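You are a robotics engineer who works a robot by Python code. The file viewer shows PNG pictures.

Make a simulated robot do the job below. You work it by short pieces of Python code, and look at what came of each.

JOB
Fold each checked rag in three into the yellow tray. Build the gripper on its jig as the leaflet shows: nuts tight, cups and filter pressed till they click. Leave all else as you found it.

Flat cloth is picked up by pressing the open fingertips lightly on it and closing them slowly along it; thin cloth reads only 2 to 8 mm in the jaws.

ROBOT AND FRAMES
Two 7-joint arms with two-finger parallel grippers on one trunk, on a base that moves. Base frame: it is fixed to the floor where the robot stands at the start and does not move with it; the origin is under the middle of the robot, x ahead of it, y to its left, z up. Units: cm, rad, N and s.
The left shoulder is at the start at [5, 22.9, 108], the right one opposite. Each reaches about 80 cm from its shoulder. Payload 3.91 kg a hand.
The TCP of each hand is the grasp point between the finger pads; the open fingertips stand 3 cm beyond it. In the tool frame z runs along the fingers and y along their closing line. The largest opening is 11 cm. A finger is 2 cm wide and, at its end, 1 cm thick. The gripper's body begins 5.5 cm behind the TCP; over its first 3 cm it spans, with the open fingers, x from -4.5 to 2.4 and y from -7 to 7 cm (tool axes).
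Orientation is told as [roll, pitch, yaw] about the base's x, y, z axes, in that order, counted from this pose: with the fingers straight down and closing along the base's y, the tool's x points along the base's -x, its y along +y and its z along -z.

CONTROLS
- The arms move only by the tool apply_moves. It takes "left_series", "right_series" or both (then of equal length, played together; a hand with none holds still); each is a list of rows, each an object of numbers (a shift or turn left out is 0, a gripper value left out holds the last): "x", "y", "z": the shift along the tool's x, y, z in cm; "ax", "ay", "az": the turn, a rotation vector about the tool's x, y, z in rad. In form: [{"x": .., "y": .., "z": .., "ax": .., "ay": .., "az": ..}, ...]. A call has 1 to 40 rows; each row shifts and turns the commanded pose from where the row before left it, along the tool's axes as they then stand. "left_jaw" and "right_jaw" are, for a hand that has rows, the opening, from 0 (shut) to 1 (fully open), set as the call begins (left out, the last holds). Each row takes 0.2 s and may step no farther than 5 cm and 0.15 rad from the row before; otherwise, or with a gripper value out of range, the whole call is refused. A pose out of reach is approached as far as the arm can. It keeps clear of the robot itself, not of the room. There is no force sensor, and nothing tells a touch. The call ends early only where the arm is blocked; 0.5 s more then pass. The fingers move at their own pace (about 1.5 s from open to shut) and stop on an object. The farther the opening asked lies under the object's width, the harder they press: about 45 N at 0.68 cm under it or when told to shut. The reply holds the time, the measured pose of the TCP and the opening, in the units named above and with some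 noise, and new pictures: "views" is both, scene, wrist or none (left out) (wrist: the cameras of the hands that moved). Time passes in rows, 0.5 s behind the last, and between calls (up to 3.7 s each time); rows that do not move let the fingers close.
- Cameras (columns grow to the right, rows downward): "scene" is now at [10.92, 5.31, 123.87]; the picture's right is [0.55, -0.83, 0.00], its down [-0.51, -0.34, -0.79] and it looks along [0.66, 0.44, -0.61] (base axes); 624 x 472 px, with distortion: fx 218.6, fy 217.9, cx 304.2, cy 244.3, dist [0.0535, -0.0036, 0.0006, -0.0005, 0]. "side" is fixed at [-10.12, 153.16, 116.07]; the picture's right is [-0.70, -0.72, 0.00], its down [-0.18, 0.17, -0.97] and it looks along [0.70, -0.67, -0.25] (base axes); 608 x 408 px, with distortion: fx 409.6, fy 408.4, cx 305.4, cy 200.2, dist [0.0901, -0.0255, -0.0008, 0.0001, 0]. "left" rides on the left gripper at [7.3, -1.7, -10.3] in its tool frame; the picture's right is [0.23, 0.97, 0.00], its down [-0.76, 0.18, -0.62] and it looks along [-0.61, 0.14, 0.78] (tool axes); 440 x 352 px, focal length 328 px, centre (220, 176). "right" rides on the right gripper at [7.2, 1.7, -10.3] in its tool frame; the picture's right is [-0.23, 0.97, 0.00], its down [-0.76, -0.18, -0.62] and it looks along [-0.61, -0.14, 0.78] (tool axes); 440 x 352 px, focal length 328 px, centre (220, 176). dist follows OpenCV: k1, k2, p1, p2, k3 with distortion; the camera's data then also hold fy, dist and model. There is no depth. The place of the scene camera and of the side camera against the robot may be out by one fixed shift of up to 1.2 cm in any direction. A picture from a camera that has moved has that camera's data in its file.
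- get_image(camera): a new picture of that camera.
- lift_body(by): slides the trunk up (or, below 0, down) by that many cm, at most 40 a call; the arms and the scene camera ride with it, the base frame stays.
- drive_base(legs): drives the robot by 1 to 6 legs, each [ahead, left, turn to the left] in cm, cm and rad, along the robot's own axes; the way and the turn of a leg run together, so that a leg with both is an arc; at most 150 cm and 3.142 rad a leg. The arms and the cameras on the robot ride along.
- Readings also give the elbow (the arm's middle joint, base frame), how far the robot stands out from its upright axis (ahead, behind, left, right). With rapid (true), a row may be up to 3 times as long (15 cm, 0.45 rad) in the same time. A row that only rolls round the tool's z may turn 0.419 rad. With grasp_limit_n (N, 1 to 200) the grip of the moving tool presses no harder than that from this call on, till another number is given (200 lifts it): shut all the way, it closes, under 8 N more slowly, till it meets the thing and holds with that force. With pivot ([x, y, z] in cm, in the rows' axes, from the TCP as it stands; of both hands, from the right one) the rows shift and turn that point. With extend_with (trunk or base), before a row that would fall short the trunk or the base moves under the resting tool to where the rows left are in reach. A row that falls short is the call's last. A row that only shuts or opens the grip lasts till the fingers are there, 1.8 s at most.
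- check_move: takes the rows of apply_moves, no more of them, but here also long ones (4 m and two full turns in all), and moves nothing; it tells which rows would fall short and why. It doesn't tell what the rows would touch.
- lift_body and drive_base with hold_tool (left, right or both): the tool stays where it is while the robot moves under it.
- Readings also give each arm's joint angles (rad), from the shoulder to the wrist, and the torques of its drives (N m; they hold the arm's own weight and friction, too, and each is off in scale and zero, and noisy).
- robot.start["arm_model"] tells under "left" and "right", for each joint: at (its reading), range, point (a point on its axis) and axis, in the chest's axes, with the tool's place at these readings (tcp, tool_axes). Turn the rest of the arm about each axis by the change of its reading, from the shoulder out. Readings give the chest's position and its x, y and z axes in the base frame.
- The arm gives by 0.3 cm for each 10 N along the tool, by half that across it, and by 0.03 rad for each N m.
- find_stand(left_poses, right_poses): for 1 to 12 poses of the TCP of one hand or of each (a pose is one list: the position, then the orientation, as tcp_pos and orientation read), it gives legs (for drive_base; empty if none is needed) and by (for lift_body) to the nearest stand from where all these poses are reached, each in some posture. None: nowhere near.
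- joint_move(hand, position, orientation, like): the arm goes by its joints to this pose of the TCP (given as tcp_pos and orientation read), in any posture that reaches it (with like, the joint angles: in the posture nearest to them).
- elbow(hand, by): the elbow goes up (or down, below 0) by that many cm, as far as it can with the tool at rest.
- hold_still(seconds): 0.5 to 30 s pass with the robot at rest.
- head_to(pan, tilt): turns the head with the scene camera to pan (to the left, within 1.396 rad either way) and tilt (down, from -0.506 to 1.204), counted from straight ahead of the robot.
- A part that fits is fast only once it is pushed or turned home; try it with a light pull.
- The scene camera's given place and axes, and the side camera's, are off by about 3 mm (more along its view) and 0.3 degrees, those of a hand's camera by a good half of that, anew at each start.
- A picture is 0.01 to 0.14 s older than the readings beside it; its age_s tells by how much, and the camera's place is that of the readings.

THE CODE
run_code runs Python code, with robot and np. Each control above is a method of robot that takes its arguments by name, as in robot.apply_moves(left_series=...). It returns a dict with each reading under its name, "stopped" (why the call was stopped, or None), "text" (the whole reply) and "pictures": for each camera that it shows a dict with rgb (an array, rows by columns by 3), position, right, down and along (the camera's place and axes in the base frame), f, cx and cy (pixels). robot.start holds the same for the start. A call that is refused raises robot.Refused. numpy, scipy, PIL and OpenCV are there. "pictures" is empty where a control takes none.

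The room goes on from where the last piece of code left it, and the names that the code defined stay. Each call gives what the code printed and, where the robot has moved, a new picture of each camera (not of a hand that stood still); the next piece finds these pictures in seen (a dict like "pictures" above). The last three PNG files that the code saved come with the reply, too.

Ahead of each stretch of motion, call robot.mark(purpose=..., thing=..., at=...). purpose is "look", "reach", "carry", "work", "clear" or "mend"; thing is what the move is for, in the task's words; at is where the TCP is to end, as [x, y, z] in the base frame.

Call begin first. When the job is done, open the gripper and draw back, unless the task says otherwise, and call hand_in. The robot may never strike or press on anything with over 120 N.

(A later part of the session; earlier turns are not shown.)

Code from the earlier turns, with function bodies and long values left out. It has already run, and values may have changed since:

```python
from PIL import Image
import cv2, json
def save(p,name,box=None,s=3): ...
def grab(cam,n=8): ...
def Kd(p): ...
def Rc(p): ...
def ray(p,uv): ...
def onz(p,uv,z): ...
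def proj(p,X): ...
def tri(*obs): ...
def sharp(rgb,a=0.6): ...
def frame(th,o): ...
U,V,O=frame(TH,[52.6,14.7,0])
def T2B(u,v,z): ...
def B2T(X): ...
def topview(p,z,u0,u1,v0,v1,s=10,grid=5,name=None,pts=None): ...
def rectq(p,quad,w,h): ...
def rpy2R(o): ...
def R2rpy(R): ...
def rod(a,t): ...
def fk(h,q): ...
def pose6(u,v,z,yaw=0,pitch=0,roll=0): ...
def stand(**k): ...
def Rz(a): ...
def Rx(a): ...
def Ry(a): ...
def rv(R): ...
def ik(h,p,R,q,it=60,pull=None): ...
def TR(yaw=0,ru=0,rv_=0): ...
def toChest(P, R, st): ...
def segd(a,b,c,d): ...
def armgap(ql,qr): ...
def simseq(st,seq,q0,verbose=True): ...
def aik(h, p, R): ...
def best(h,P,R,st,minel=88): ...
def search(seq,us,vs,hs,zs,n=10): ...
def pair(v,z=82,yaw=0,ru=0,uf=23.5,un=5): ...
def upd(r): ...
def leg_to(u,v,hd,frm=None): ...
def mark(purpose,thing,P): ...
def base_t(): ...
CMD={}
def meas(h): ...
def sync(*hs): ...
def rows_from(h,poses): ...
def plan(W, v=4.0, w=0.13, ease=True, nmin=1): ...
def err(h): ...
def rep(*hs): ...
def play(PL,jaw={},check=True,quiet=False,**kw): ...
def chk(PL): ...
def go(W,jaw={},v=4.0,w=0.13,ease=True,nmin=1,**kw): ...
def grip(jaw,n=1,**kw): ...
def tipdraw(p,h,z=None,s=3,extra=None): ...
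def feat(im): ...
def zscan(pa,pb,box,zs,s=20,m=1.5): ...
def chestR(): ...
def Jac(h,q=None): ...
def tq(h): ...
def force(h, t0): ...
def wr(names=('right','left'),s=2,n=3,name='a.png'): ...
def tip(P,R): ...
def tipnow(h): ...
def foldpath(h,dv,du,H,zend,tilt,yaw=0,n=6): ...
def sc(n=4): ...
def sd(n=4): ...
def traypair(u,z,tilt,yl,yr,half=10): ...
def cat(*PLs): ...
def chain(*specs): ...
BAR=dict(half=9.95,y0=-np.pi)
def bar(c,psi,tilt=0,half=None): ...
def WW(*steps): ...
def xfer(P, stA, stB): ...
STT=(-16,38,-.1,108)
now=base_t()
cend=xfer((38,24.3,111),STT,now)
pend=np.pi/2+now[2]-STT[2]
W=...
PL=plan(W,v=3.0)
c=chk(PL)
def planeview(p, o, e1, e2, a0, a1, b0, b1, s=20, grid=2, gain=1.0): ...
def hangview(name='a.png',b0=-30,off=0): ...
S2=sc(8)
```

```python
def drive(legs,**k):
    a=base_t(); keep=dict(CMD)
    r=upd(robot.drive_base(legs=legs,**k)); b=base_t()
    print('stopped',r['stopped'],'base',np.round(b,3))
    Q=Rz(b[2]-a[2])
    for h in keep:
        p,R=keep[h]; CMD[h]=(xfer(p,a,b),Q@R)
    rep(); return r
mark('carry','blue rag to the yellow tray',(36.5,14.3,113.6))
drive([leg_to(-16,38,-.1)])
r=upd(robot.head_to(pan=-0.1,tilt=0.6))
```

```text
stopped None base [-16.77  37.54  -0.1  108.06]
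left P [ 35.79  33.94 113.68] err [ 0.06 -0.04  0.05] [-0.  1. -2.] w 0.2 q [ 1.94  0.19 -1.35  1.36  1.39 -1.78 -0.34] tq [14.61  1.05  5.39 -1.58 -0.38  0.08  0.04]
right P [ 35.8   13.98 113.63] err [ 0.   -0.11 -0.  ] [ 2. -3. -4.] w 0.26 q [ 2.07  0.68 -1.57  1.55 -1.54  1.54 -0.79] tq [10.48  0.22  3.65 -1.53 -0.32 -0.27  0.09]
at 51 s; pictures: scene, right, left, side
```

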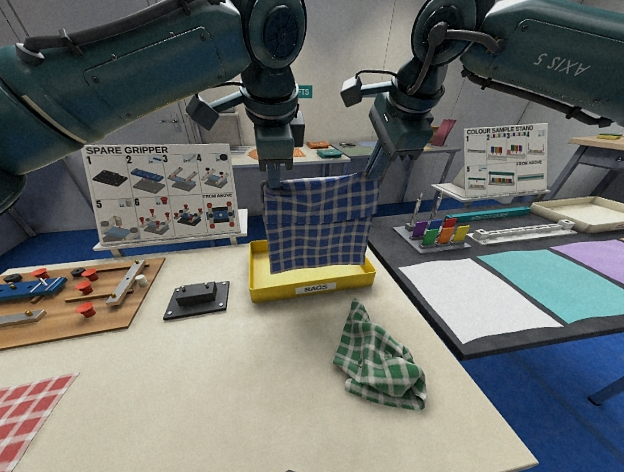

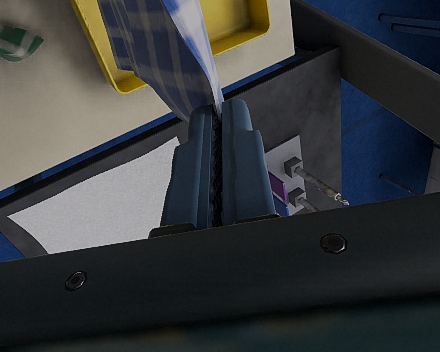

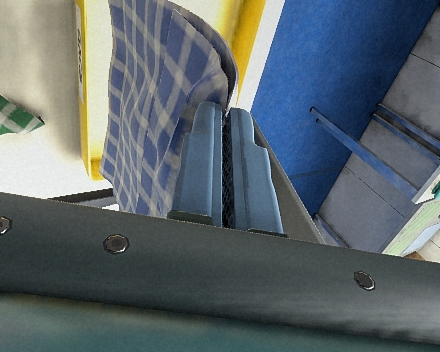

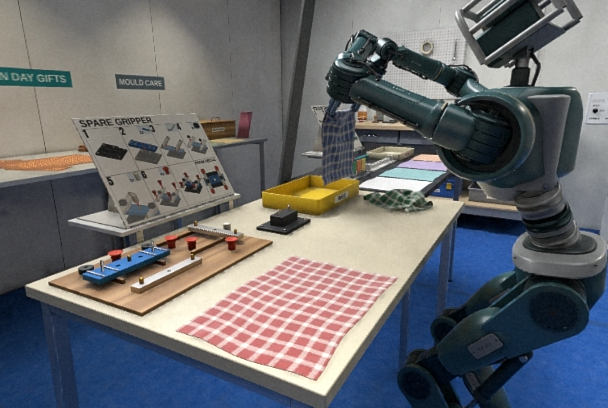

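```python
VC=24.4
def tb(u,z,tilt=.5): return bar((u,VC,z),np.pi/2,tilt)
A=WW(tb(39.6,109.5),tb(40.1,104.2),tb(42.3,102.2),tb(47.5,97,.55),tb(53,91.5,.62))
B=WW(tb(53.0,90.2,.62),tb(51.6,88.4,.6),tb(47.8,85.3,.55),tb(43.4,81.9,.5))
PL=chain((A,dict(v=1.8)),(B,dict(v=1.5))); c=chk(PL)
if 'every row' in c['text']:
    mark('work','fold blue rag into the tray',A['right'][-1][0])
    go(A,v=1.8); wr()
    save(sc(6),'b.png',(220,160,420,320),6)
```

```text
28 rows: every row is in reach
t 55.0 rows 17
left P [51.33 34.18 93.89] err [ 0.07 -0.17 -0.05] [ 0.  4. -4.] w 0.2 q [ 1.59  0.09 -1.55  0.95  1.06 -1.25 -0.54] tq [18.79  0.76  5.15 -0.28 -0.38  0.16 -0.03]
right P [51.34 14.31 93.9 ] err [ 0.09 -0.14 -0.04] [-2.  4. -2.] w 0.26 q [ 1.65  0.43 -1.68  1.08 -1.83  1.03 -0.91] tq [14.13  1.27  4.3  -0.24 -0.32 -0.4   0.  ]
at 55 s; pictures: scene, right, left, side, a.png, b.png
```

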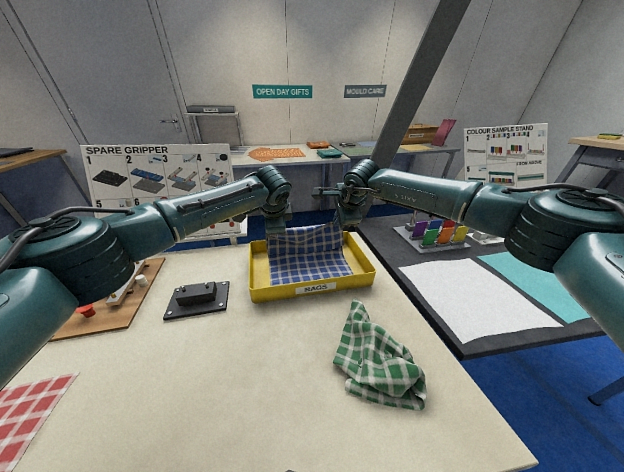

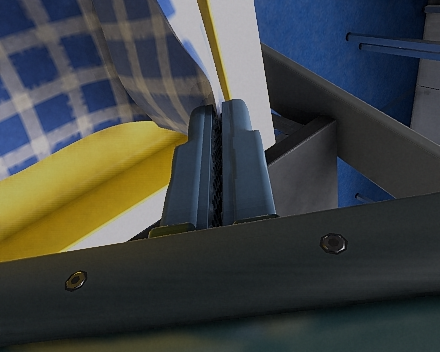

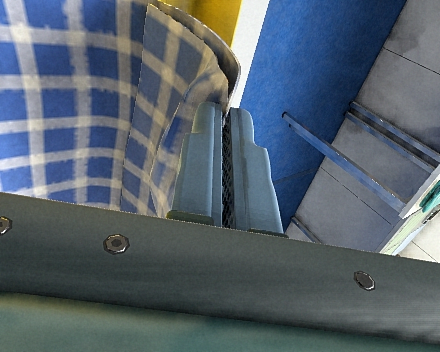

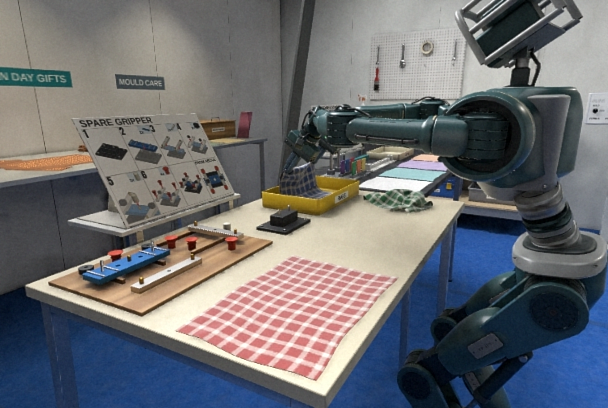

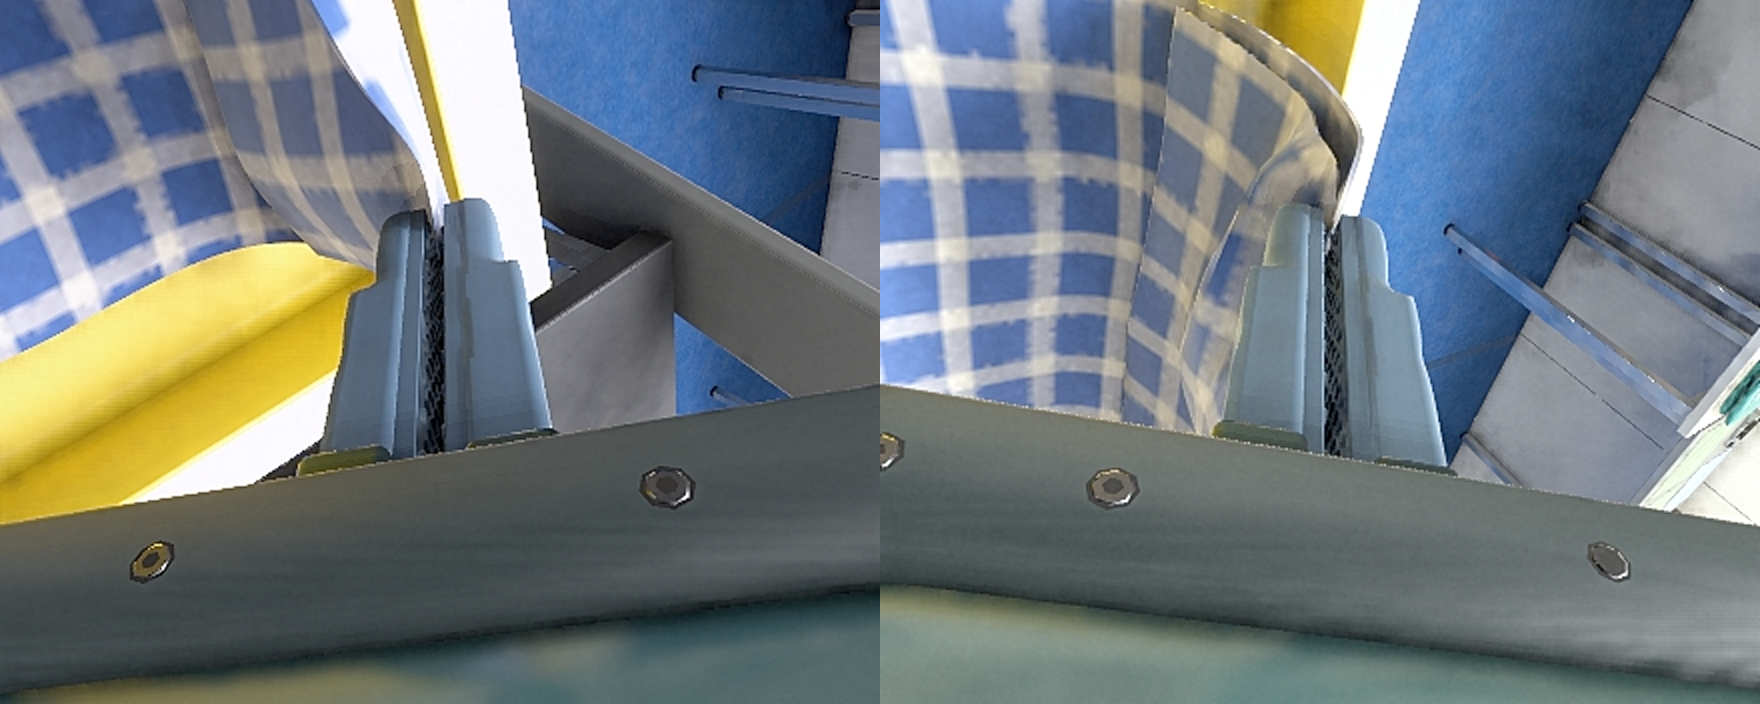

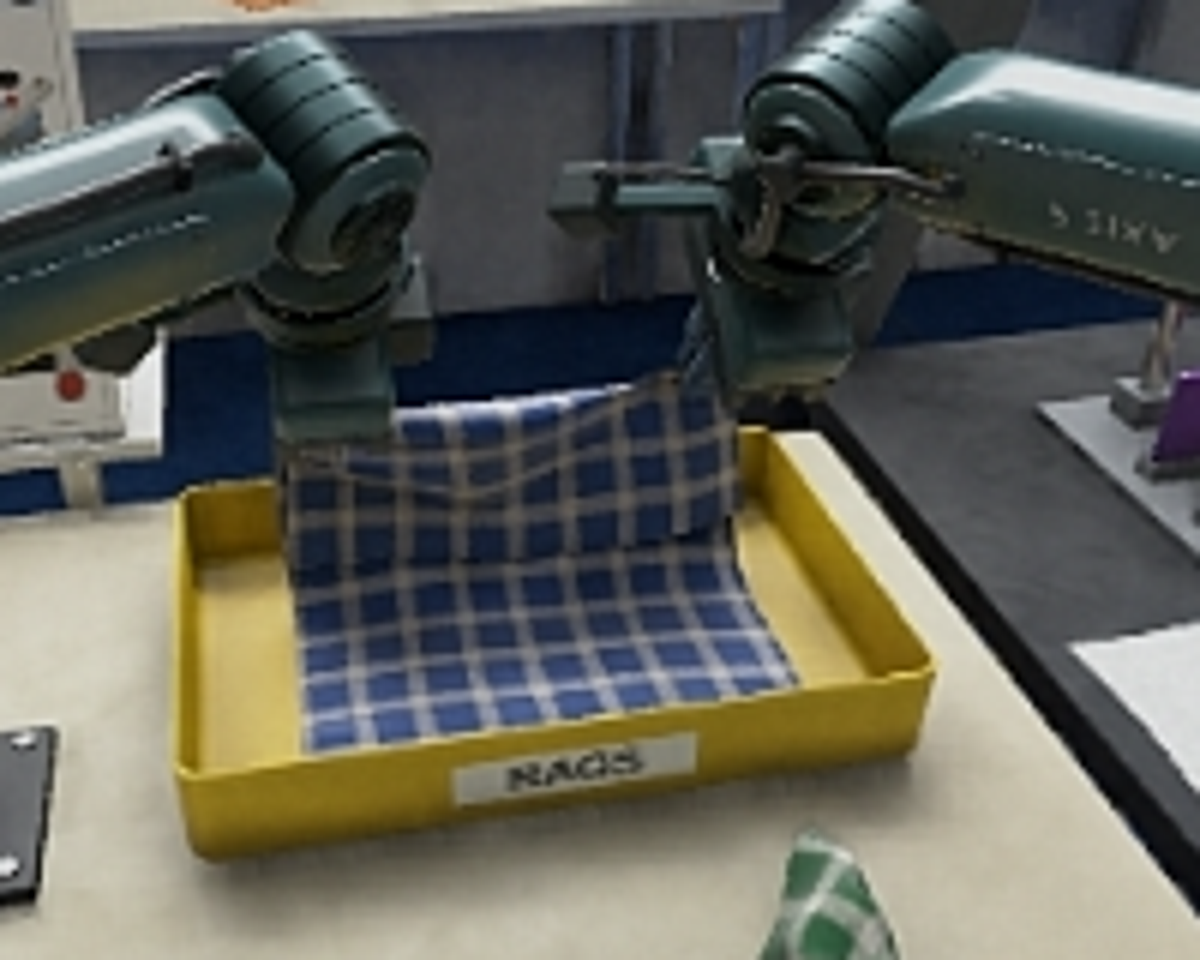

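```python
Image.fromarray(np.hstack([topview(p,80.1,36,60,8,40,16,grid=2) for p in (sc(6),grab('left',2),grab('right',2))])).save('a.png')
```

```text
at 55 s; pictures: a.png
```

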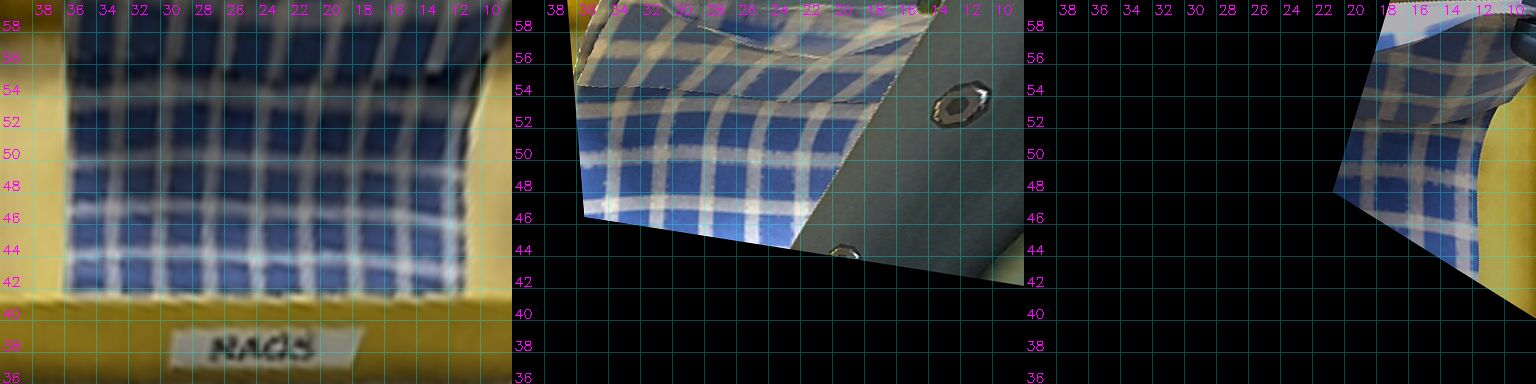

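```python
B=WW(tb(52.8,90.2,.62),tb(51.2,88.3,.6),tb(47.2,85.3,.53),tb(42.6,81.9,.45))
mark('work','fold blue rag into the tray',B['right'][-1][0])
go(B,v=1.5); wr()
save(sc(6),'b.png',(220,160,420,320),6)
Image.fromarray(np.hstack([topview(p,80.6,34,60,8,40,16,grid=2) for p in (sc(6),grab('left',2),grab('right',2))])).save('c.png')
```

```text
t 58.2 rows 12
left P [41.41 34.25 84.59] err [ 0.12 -0.1  -0.01] [-2.  3. -2.] w 0.2 q [ 1.46  0.22 -1.62  1.35  1.05 -1.33 -0.27] tq [16.91 -0.46  5.74 -0.06 -0.24  0.04 -0.01]
right P [41.34 14.36 84.58] err [ 0.05 -0.09 -0.02] [ 7. -5. -5.] w 0.26 q [ 1.57  0.62 -1.78  1.5  -1.91  1.05 -0.66] tq [12.11  0.53  4.37 -0.51 -0.26 -0.22 -0.03]
at 58 s; pictures: scene, right, left, side, a.png, b.png, c.png
```

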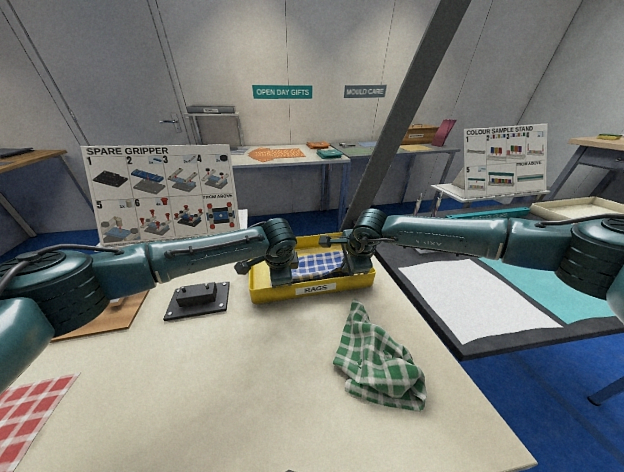

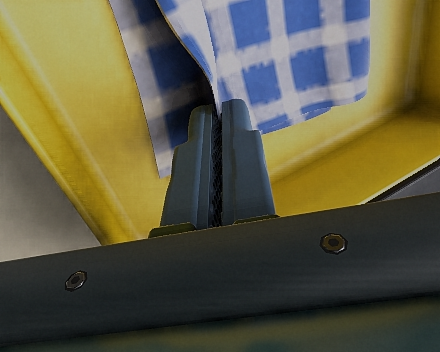

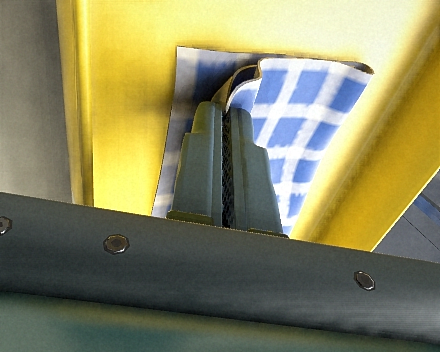

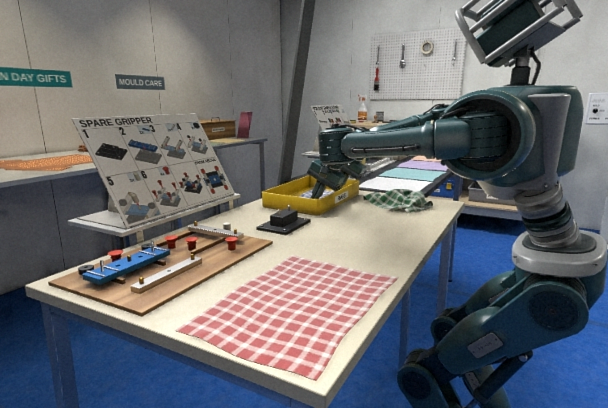

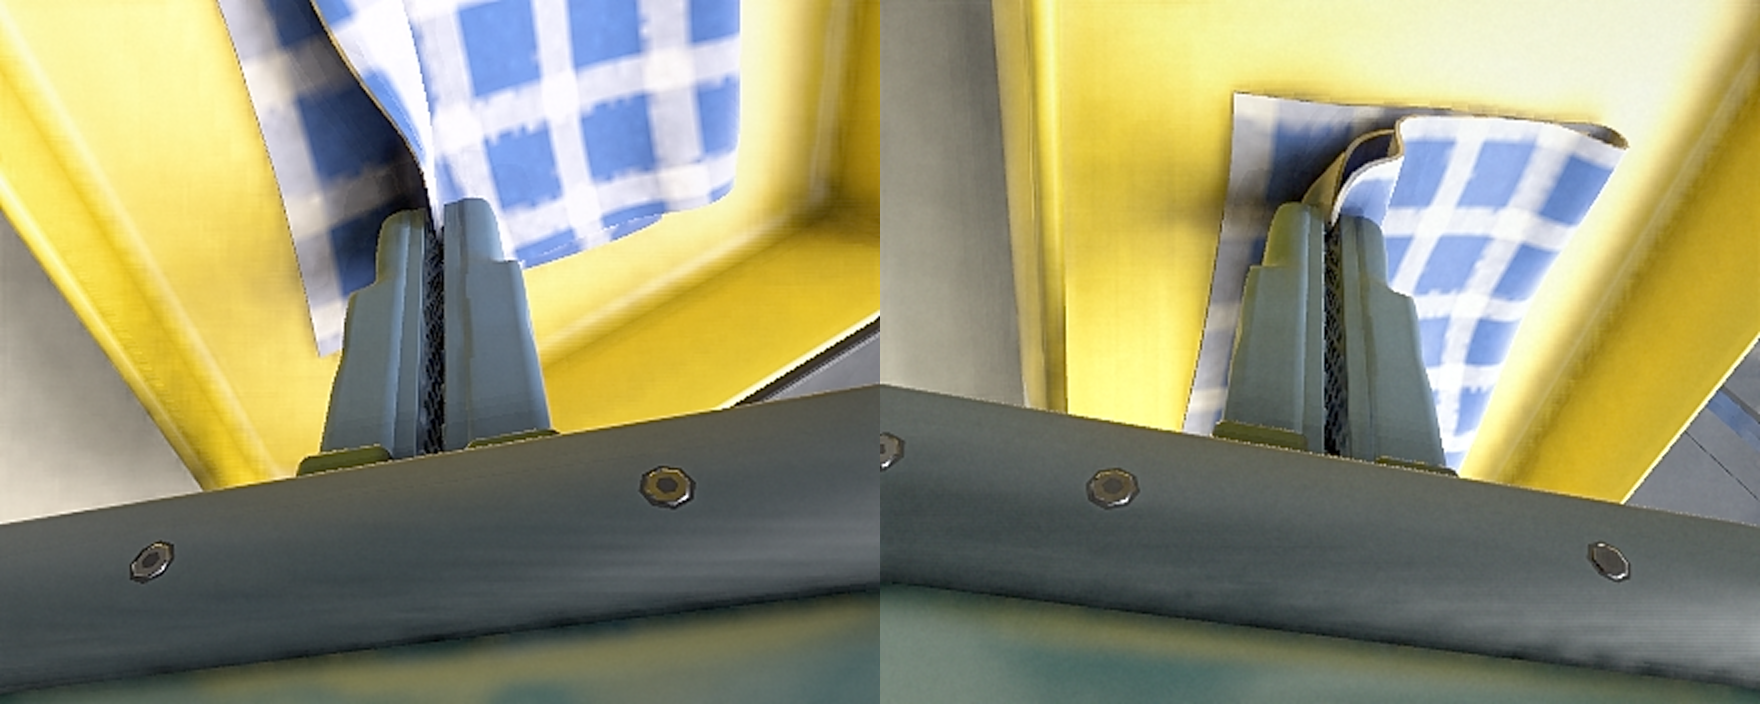

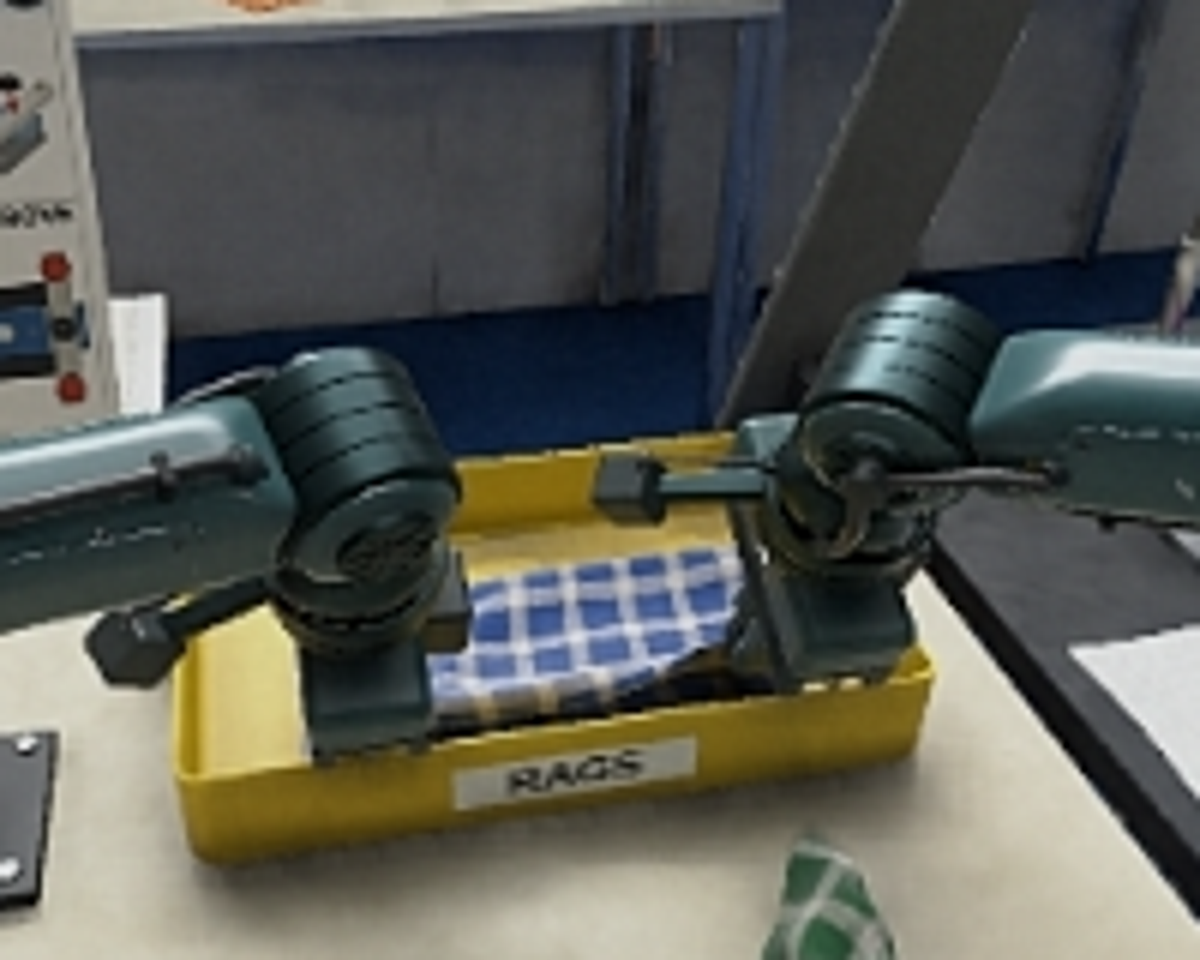

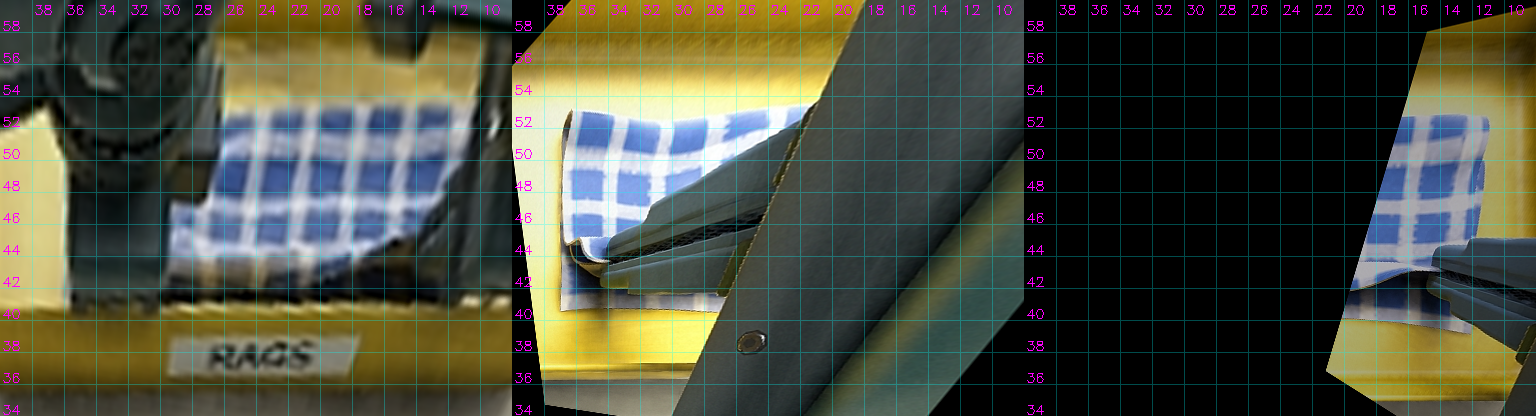

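```python
go(WW(tb(42.0,81.5,.4)),v=.8,quiet=True)
mark('clear','blue rag in the tray',tb(41,92,.3)['right'][0])
grip({'left':1.5,'right':1.5},grasp_limit_n=200)
wr(name='a.png')
go(WW(tb(41.2,82.0,.36),tb(40.6,84,.3),tb(40.5,92,.3)),v=1.8)
wr(name='b.png')
Image.fromarray(np.hstack([topview(p,80.6,34,60,8,40,16,grid=2) for p in (sc(6),grab('left',2),grab('right',2))])).save('c.png')
```

```text
t 59.5 rows 1
left P [40.88 34.28 84.25] err [ 0.05 -0.07 -0.01] [-2. -3. -2.] w 1.52 q [ 1.45  0.22 -1.61  1.33  1.09 -1.35 -0.29] tq [16.6  -0.26  5.67  0.23 -0.24  0.06  0.  ]
right P [40.92 14.36 84.21] err [ 0.09 -0.09 -0.05] [ 2. -3. -7.] w 1.45 q [ 1.57  0.61 -1.78  1.47 -1.86  1.08 -0.69] tq [12.03  1.1   4.71 -0.82 -0.24 -0.26 -0.07]
t 61.6 rows 8
left P [39.69 34.24 94.9 ] err [ 0.08 -0.11  0.03] [-2.  0. -2.] w 1.52 q [ 1.6   0.21 -1.46  1.31  1.29 -1.58 -0.39] tq [15.88 -0.47  5.62 -0.33 -0.2   0.08  0.01]
right P [39.68 14.35 94.83] err [ 0.07 -0.1  -0.04] [ 2. -4. -7.] w 1.45 q [ 1.74  0.61 -1.68  1.46 -1.64  1.35 -0.8 ] tq [12.16  0.17  4.41 -0.66 -0.19 -0.19 -0.04]
at 62 s; pictures: scene, right, left, side, a.png, b.png, c.png
```

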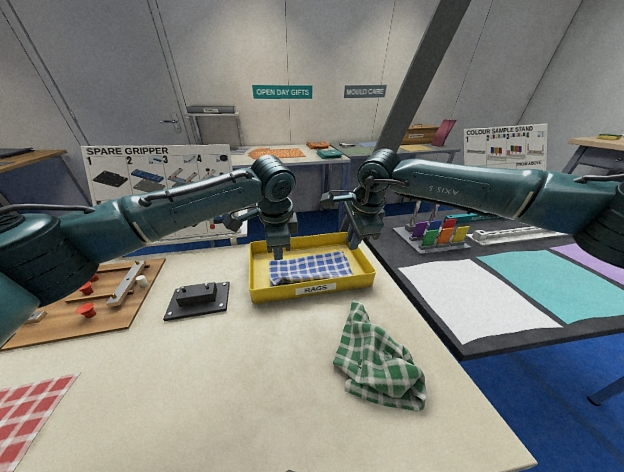

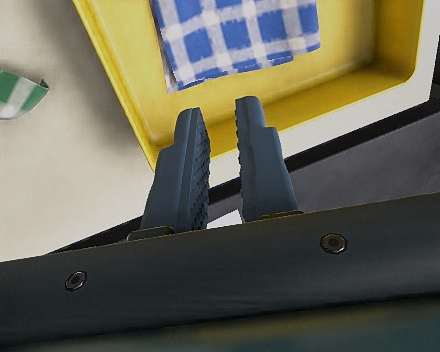

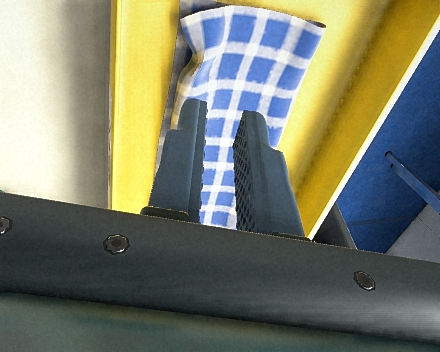

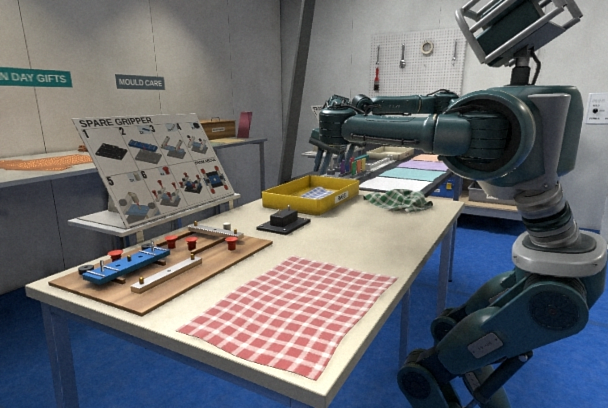

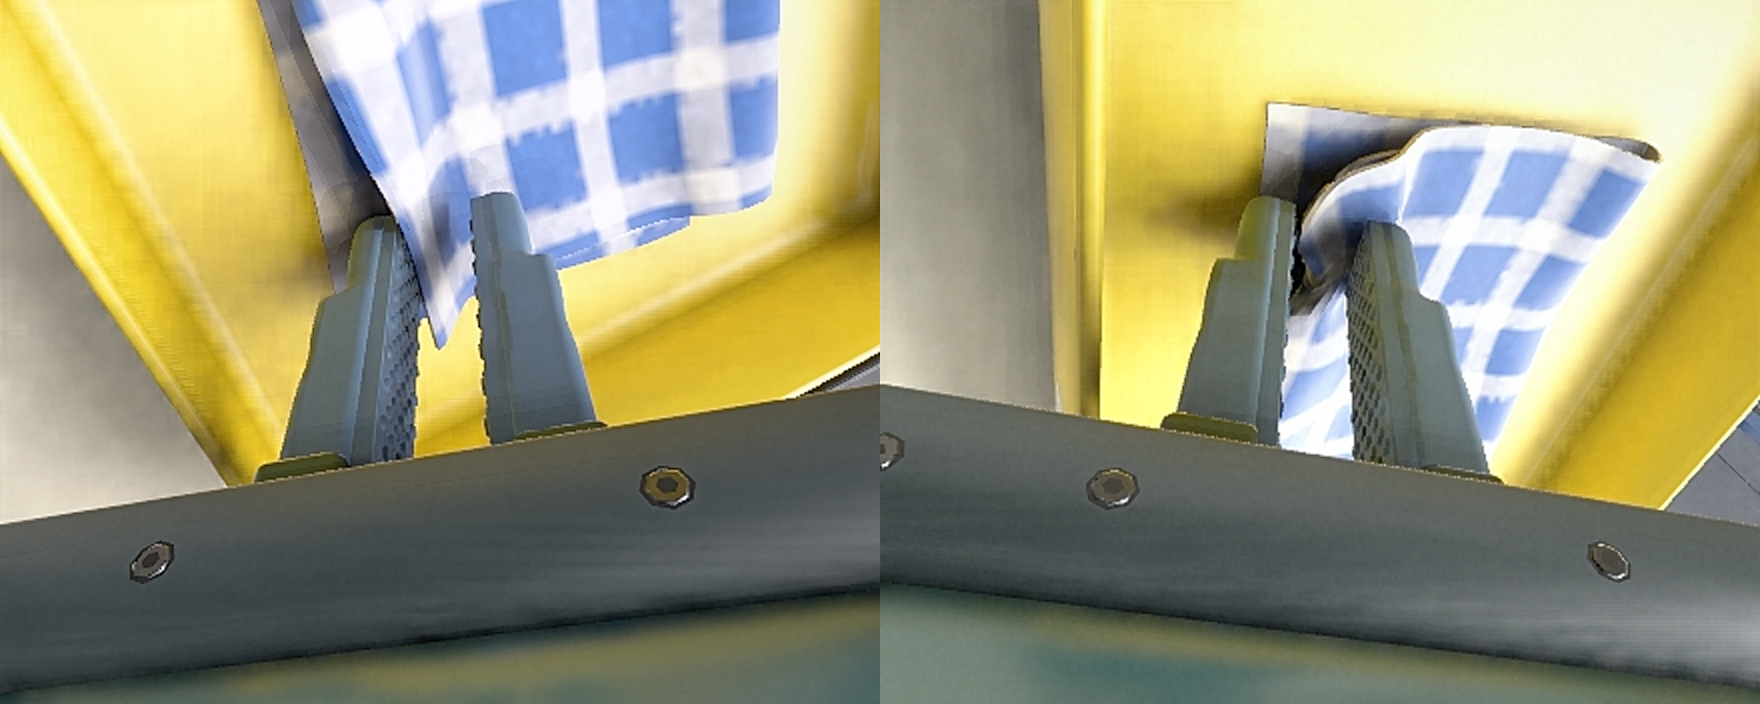

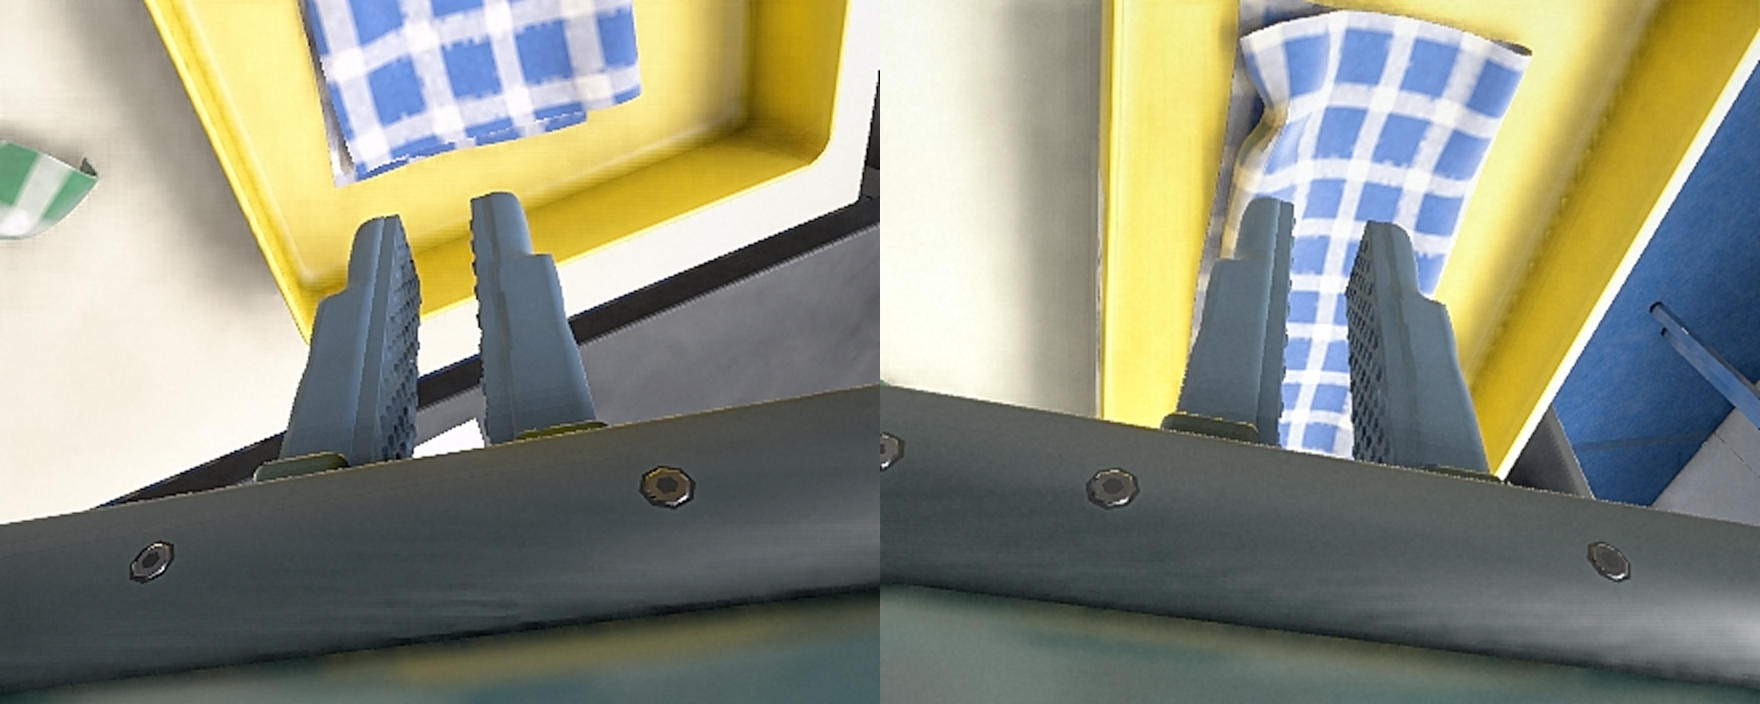

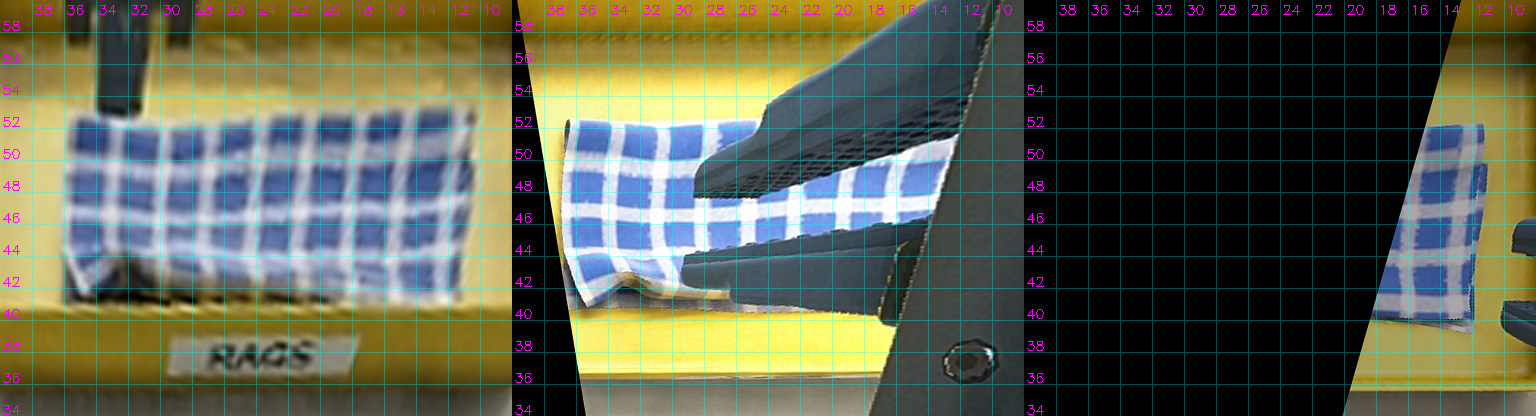

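```python
SG=sc(12); DG=sd(12)
save(sharp(SG['rgb'],.3),'a.png',(315,290,445,420),8)
save(sharp(DG['rgb'],.3),'b.png',(355,178,445,222),14)
wr(name='c.png')
```

```text
at 62 s; pictures: a.png, b.png, c.png
```

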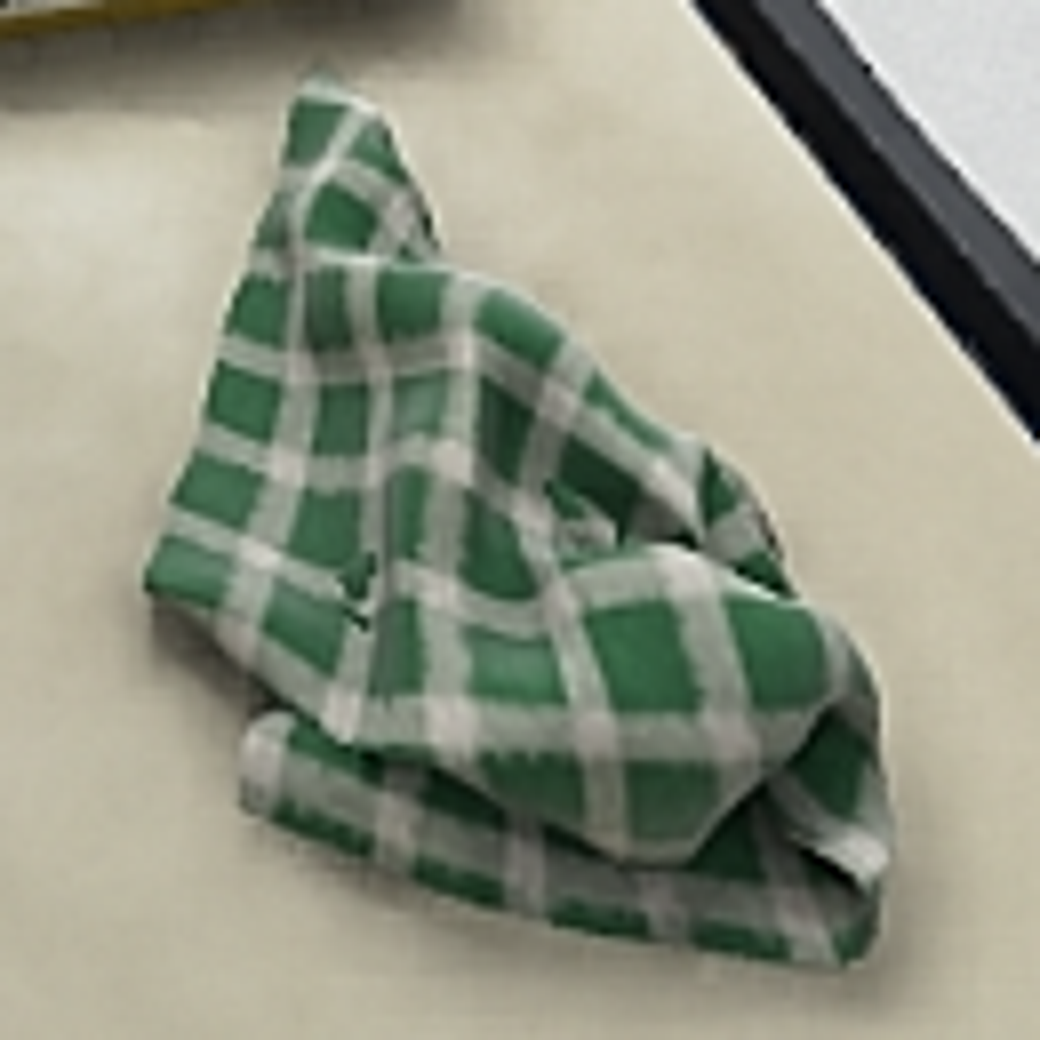

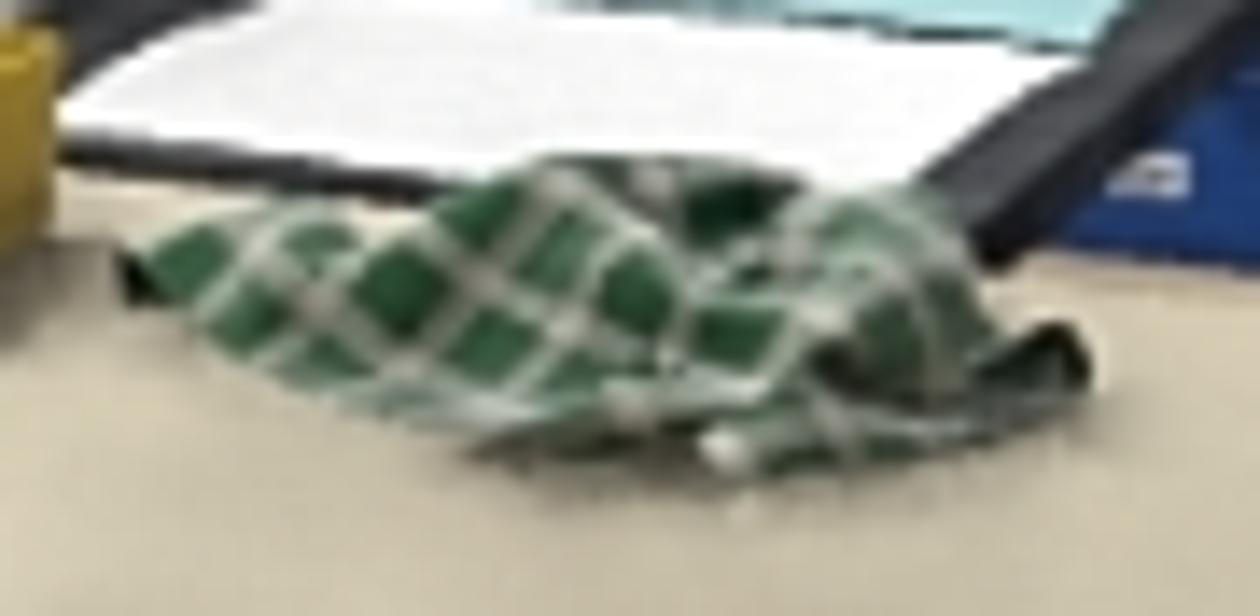

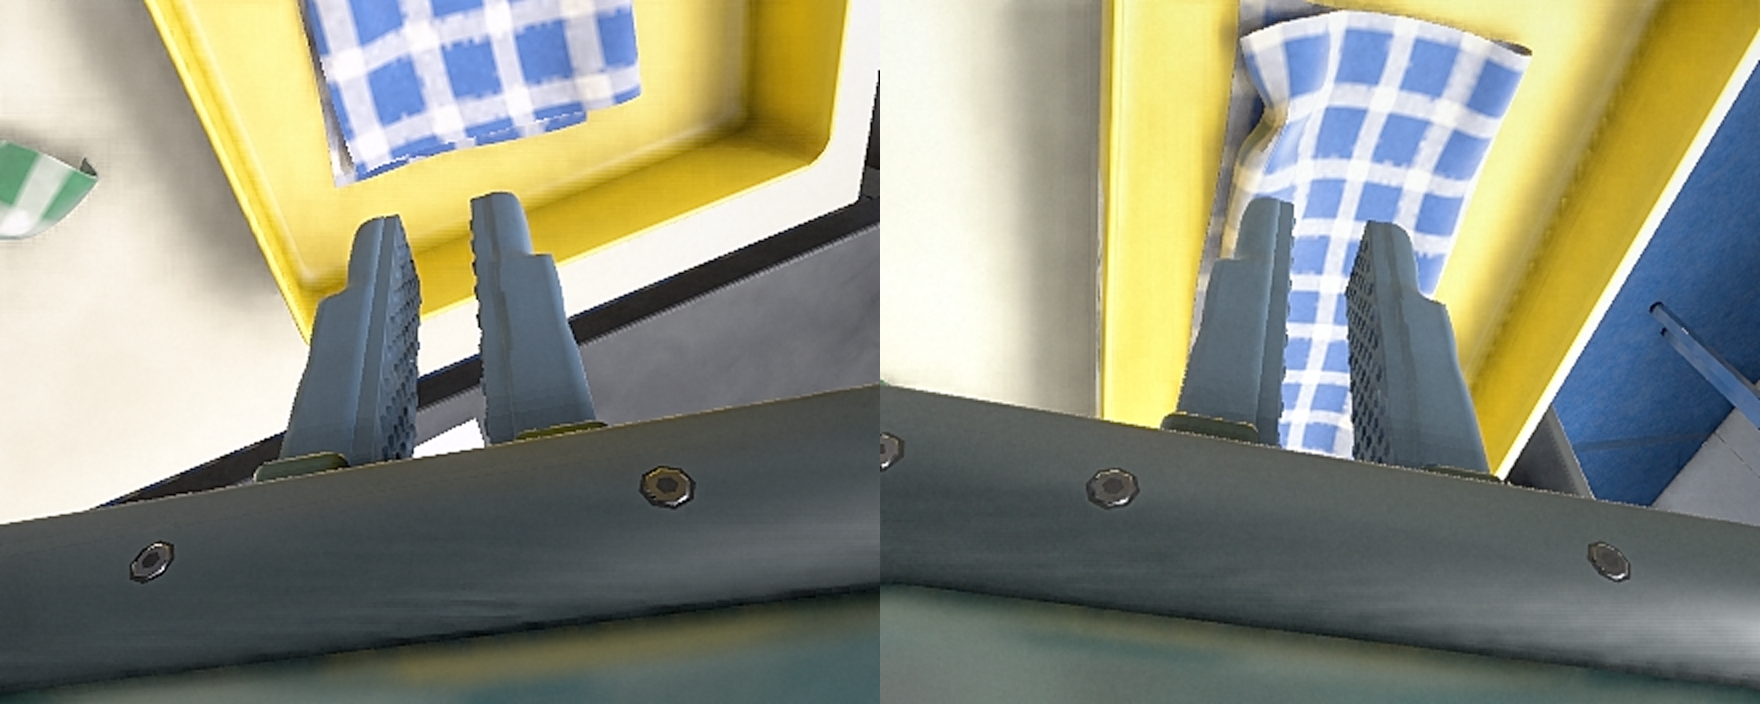

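```python
Rl=TR(-np.pi/2,0,-.25)
mark('work','smooth the blue rag',(41.5,33.3,84))
go({'left':[tip((43.6,33.3,84),Rl),tip((43.2,33.3,81.6),Rl),tip((42.2,33.3,80.9),Rl),tip((41.2,33.3,80.8),Rl)]},{'left':0.4},v=1.8)
wr(('left',),name='a.png')
W={'left':[tip((40.5,33.3,88),Rl),tip((33,32.5,94),TR(-np.pi/2,0,-.1)),tip((21,31,96),TR(-np.pi/2))],
   'right':[tip((37,13,93),TR(-np.pi/2,0,-.2)),tip((27,8,94),TR(-1.2,0,-.1)),tip((12,3,94),TR(-.3))]}
PL=plan(W); c=chk(PL)
if 'every row' in c['text']:
    mark('reach','green checked rag',W['right'][-1][0])
    play(PL,{'left':5,'right':5}); wr(name='b.png')
```

```text
t 64.1 rows 10
left P [40.52 33.25 83.66] err [ 0.06 -0.05 -0.05] [ 4. -3. -0.] w 0.43 q [ 1.44  0.15 -1.56  1.18  1.22 -1.41 -0.41] tq [17.05 -1.    5.57  0.34 -0.07 -0.02 -0.05]
14 rows: every row is in reach
t 67.2 rows 14
left P [21.08 30.94 99.05] err [ 0.08 -0.06  0.05] [-3.  2. -0.] w 4.98 q [ 1.7   0.18 -1.39  1.7   1.72 -1.75  0.07] tq [13.35  0.95  5.76 -1.    0.06 -0.08 -0.05]
right P [12.    2.96 96.94] err [-0.   -0.04 -0.06] [ 1. -3. -4.] w 5.05 q [ 1.88  1.41 -1.59  2.27 -1.35  1.75 -2.05] tq [ 4.83 -1.71  3.38 -1.19  0.01  0.01  0.04]
at 67 s; pictures: scene, right, left, side, a.png, b.png
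```

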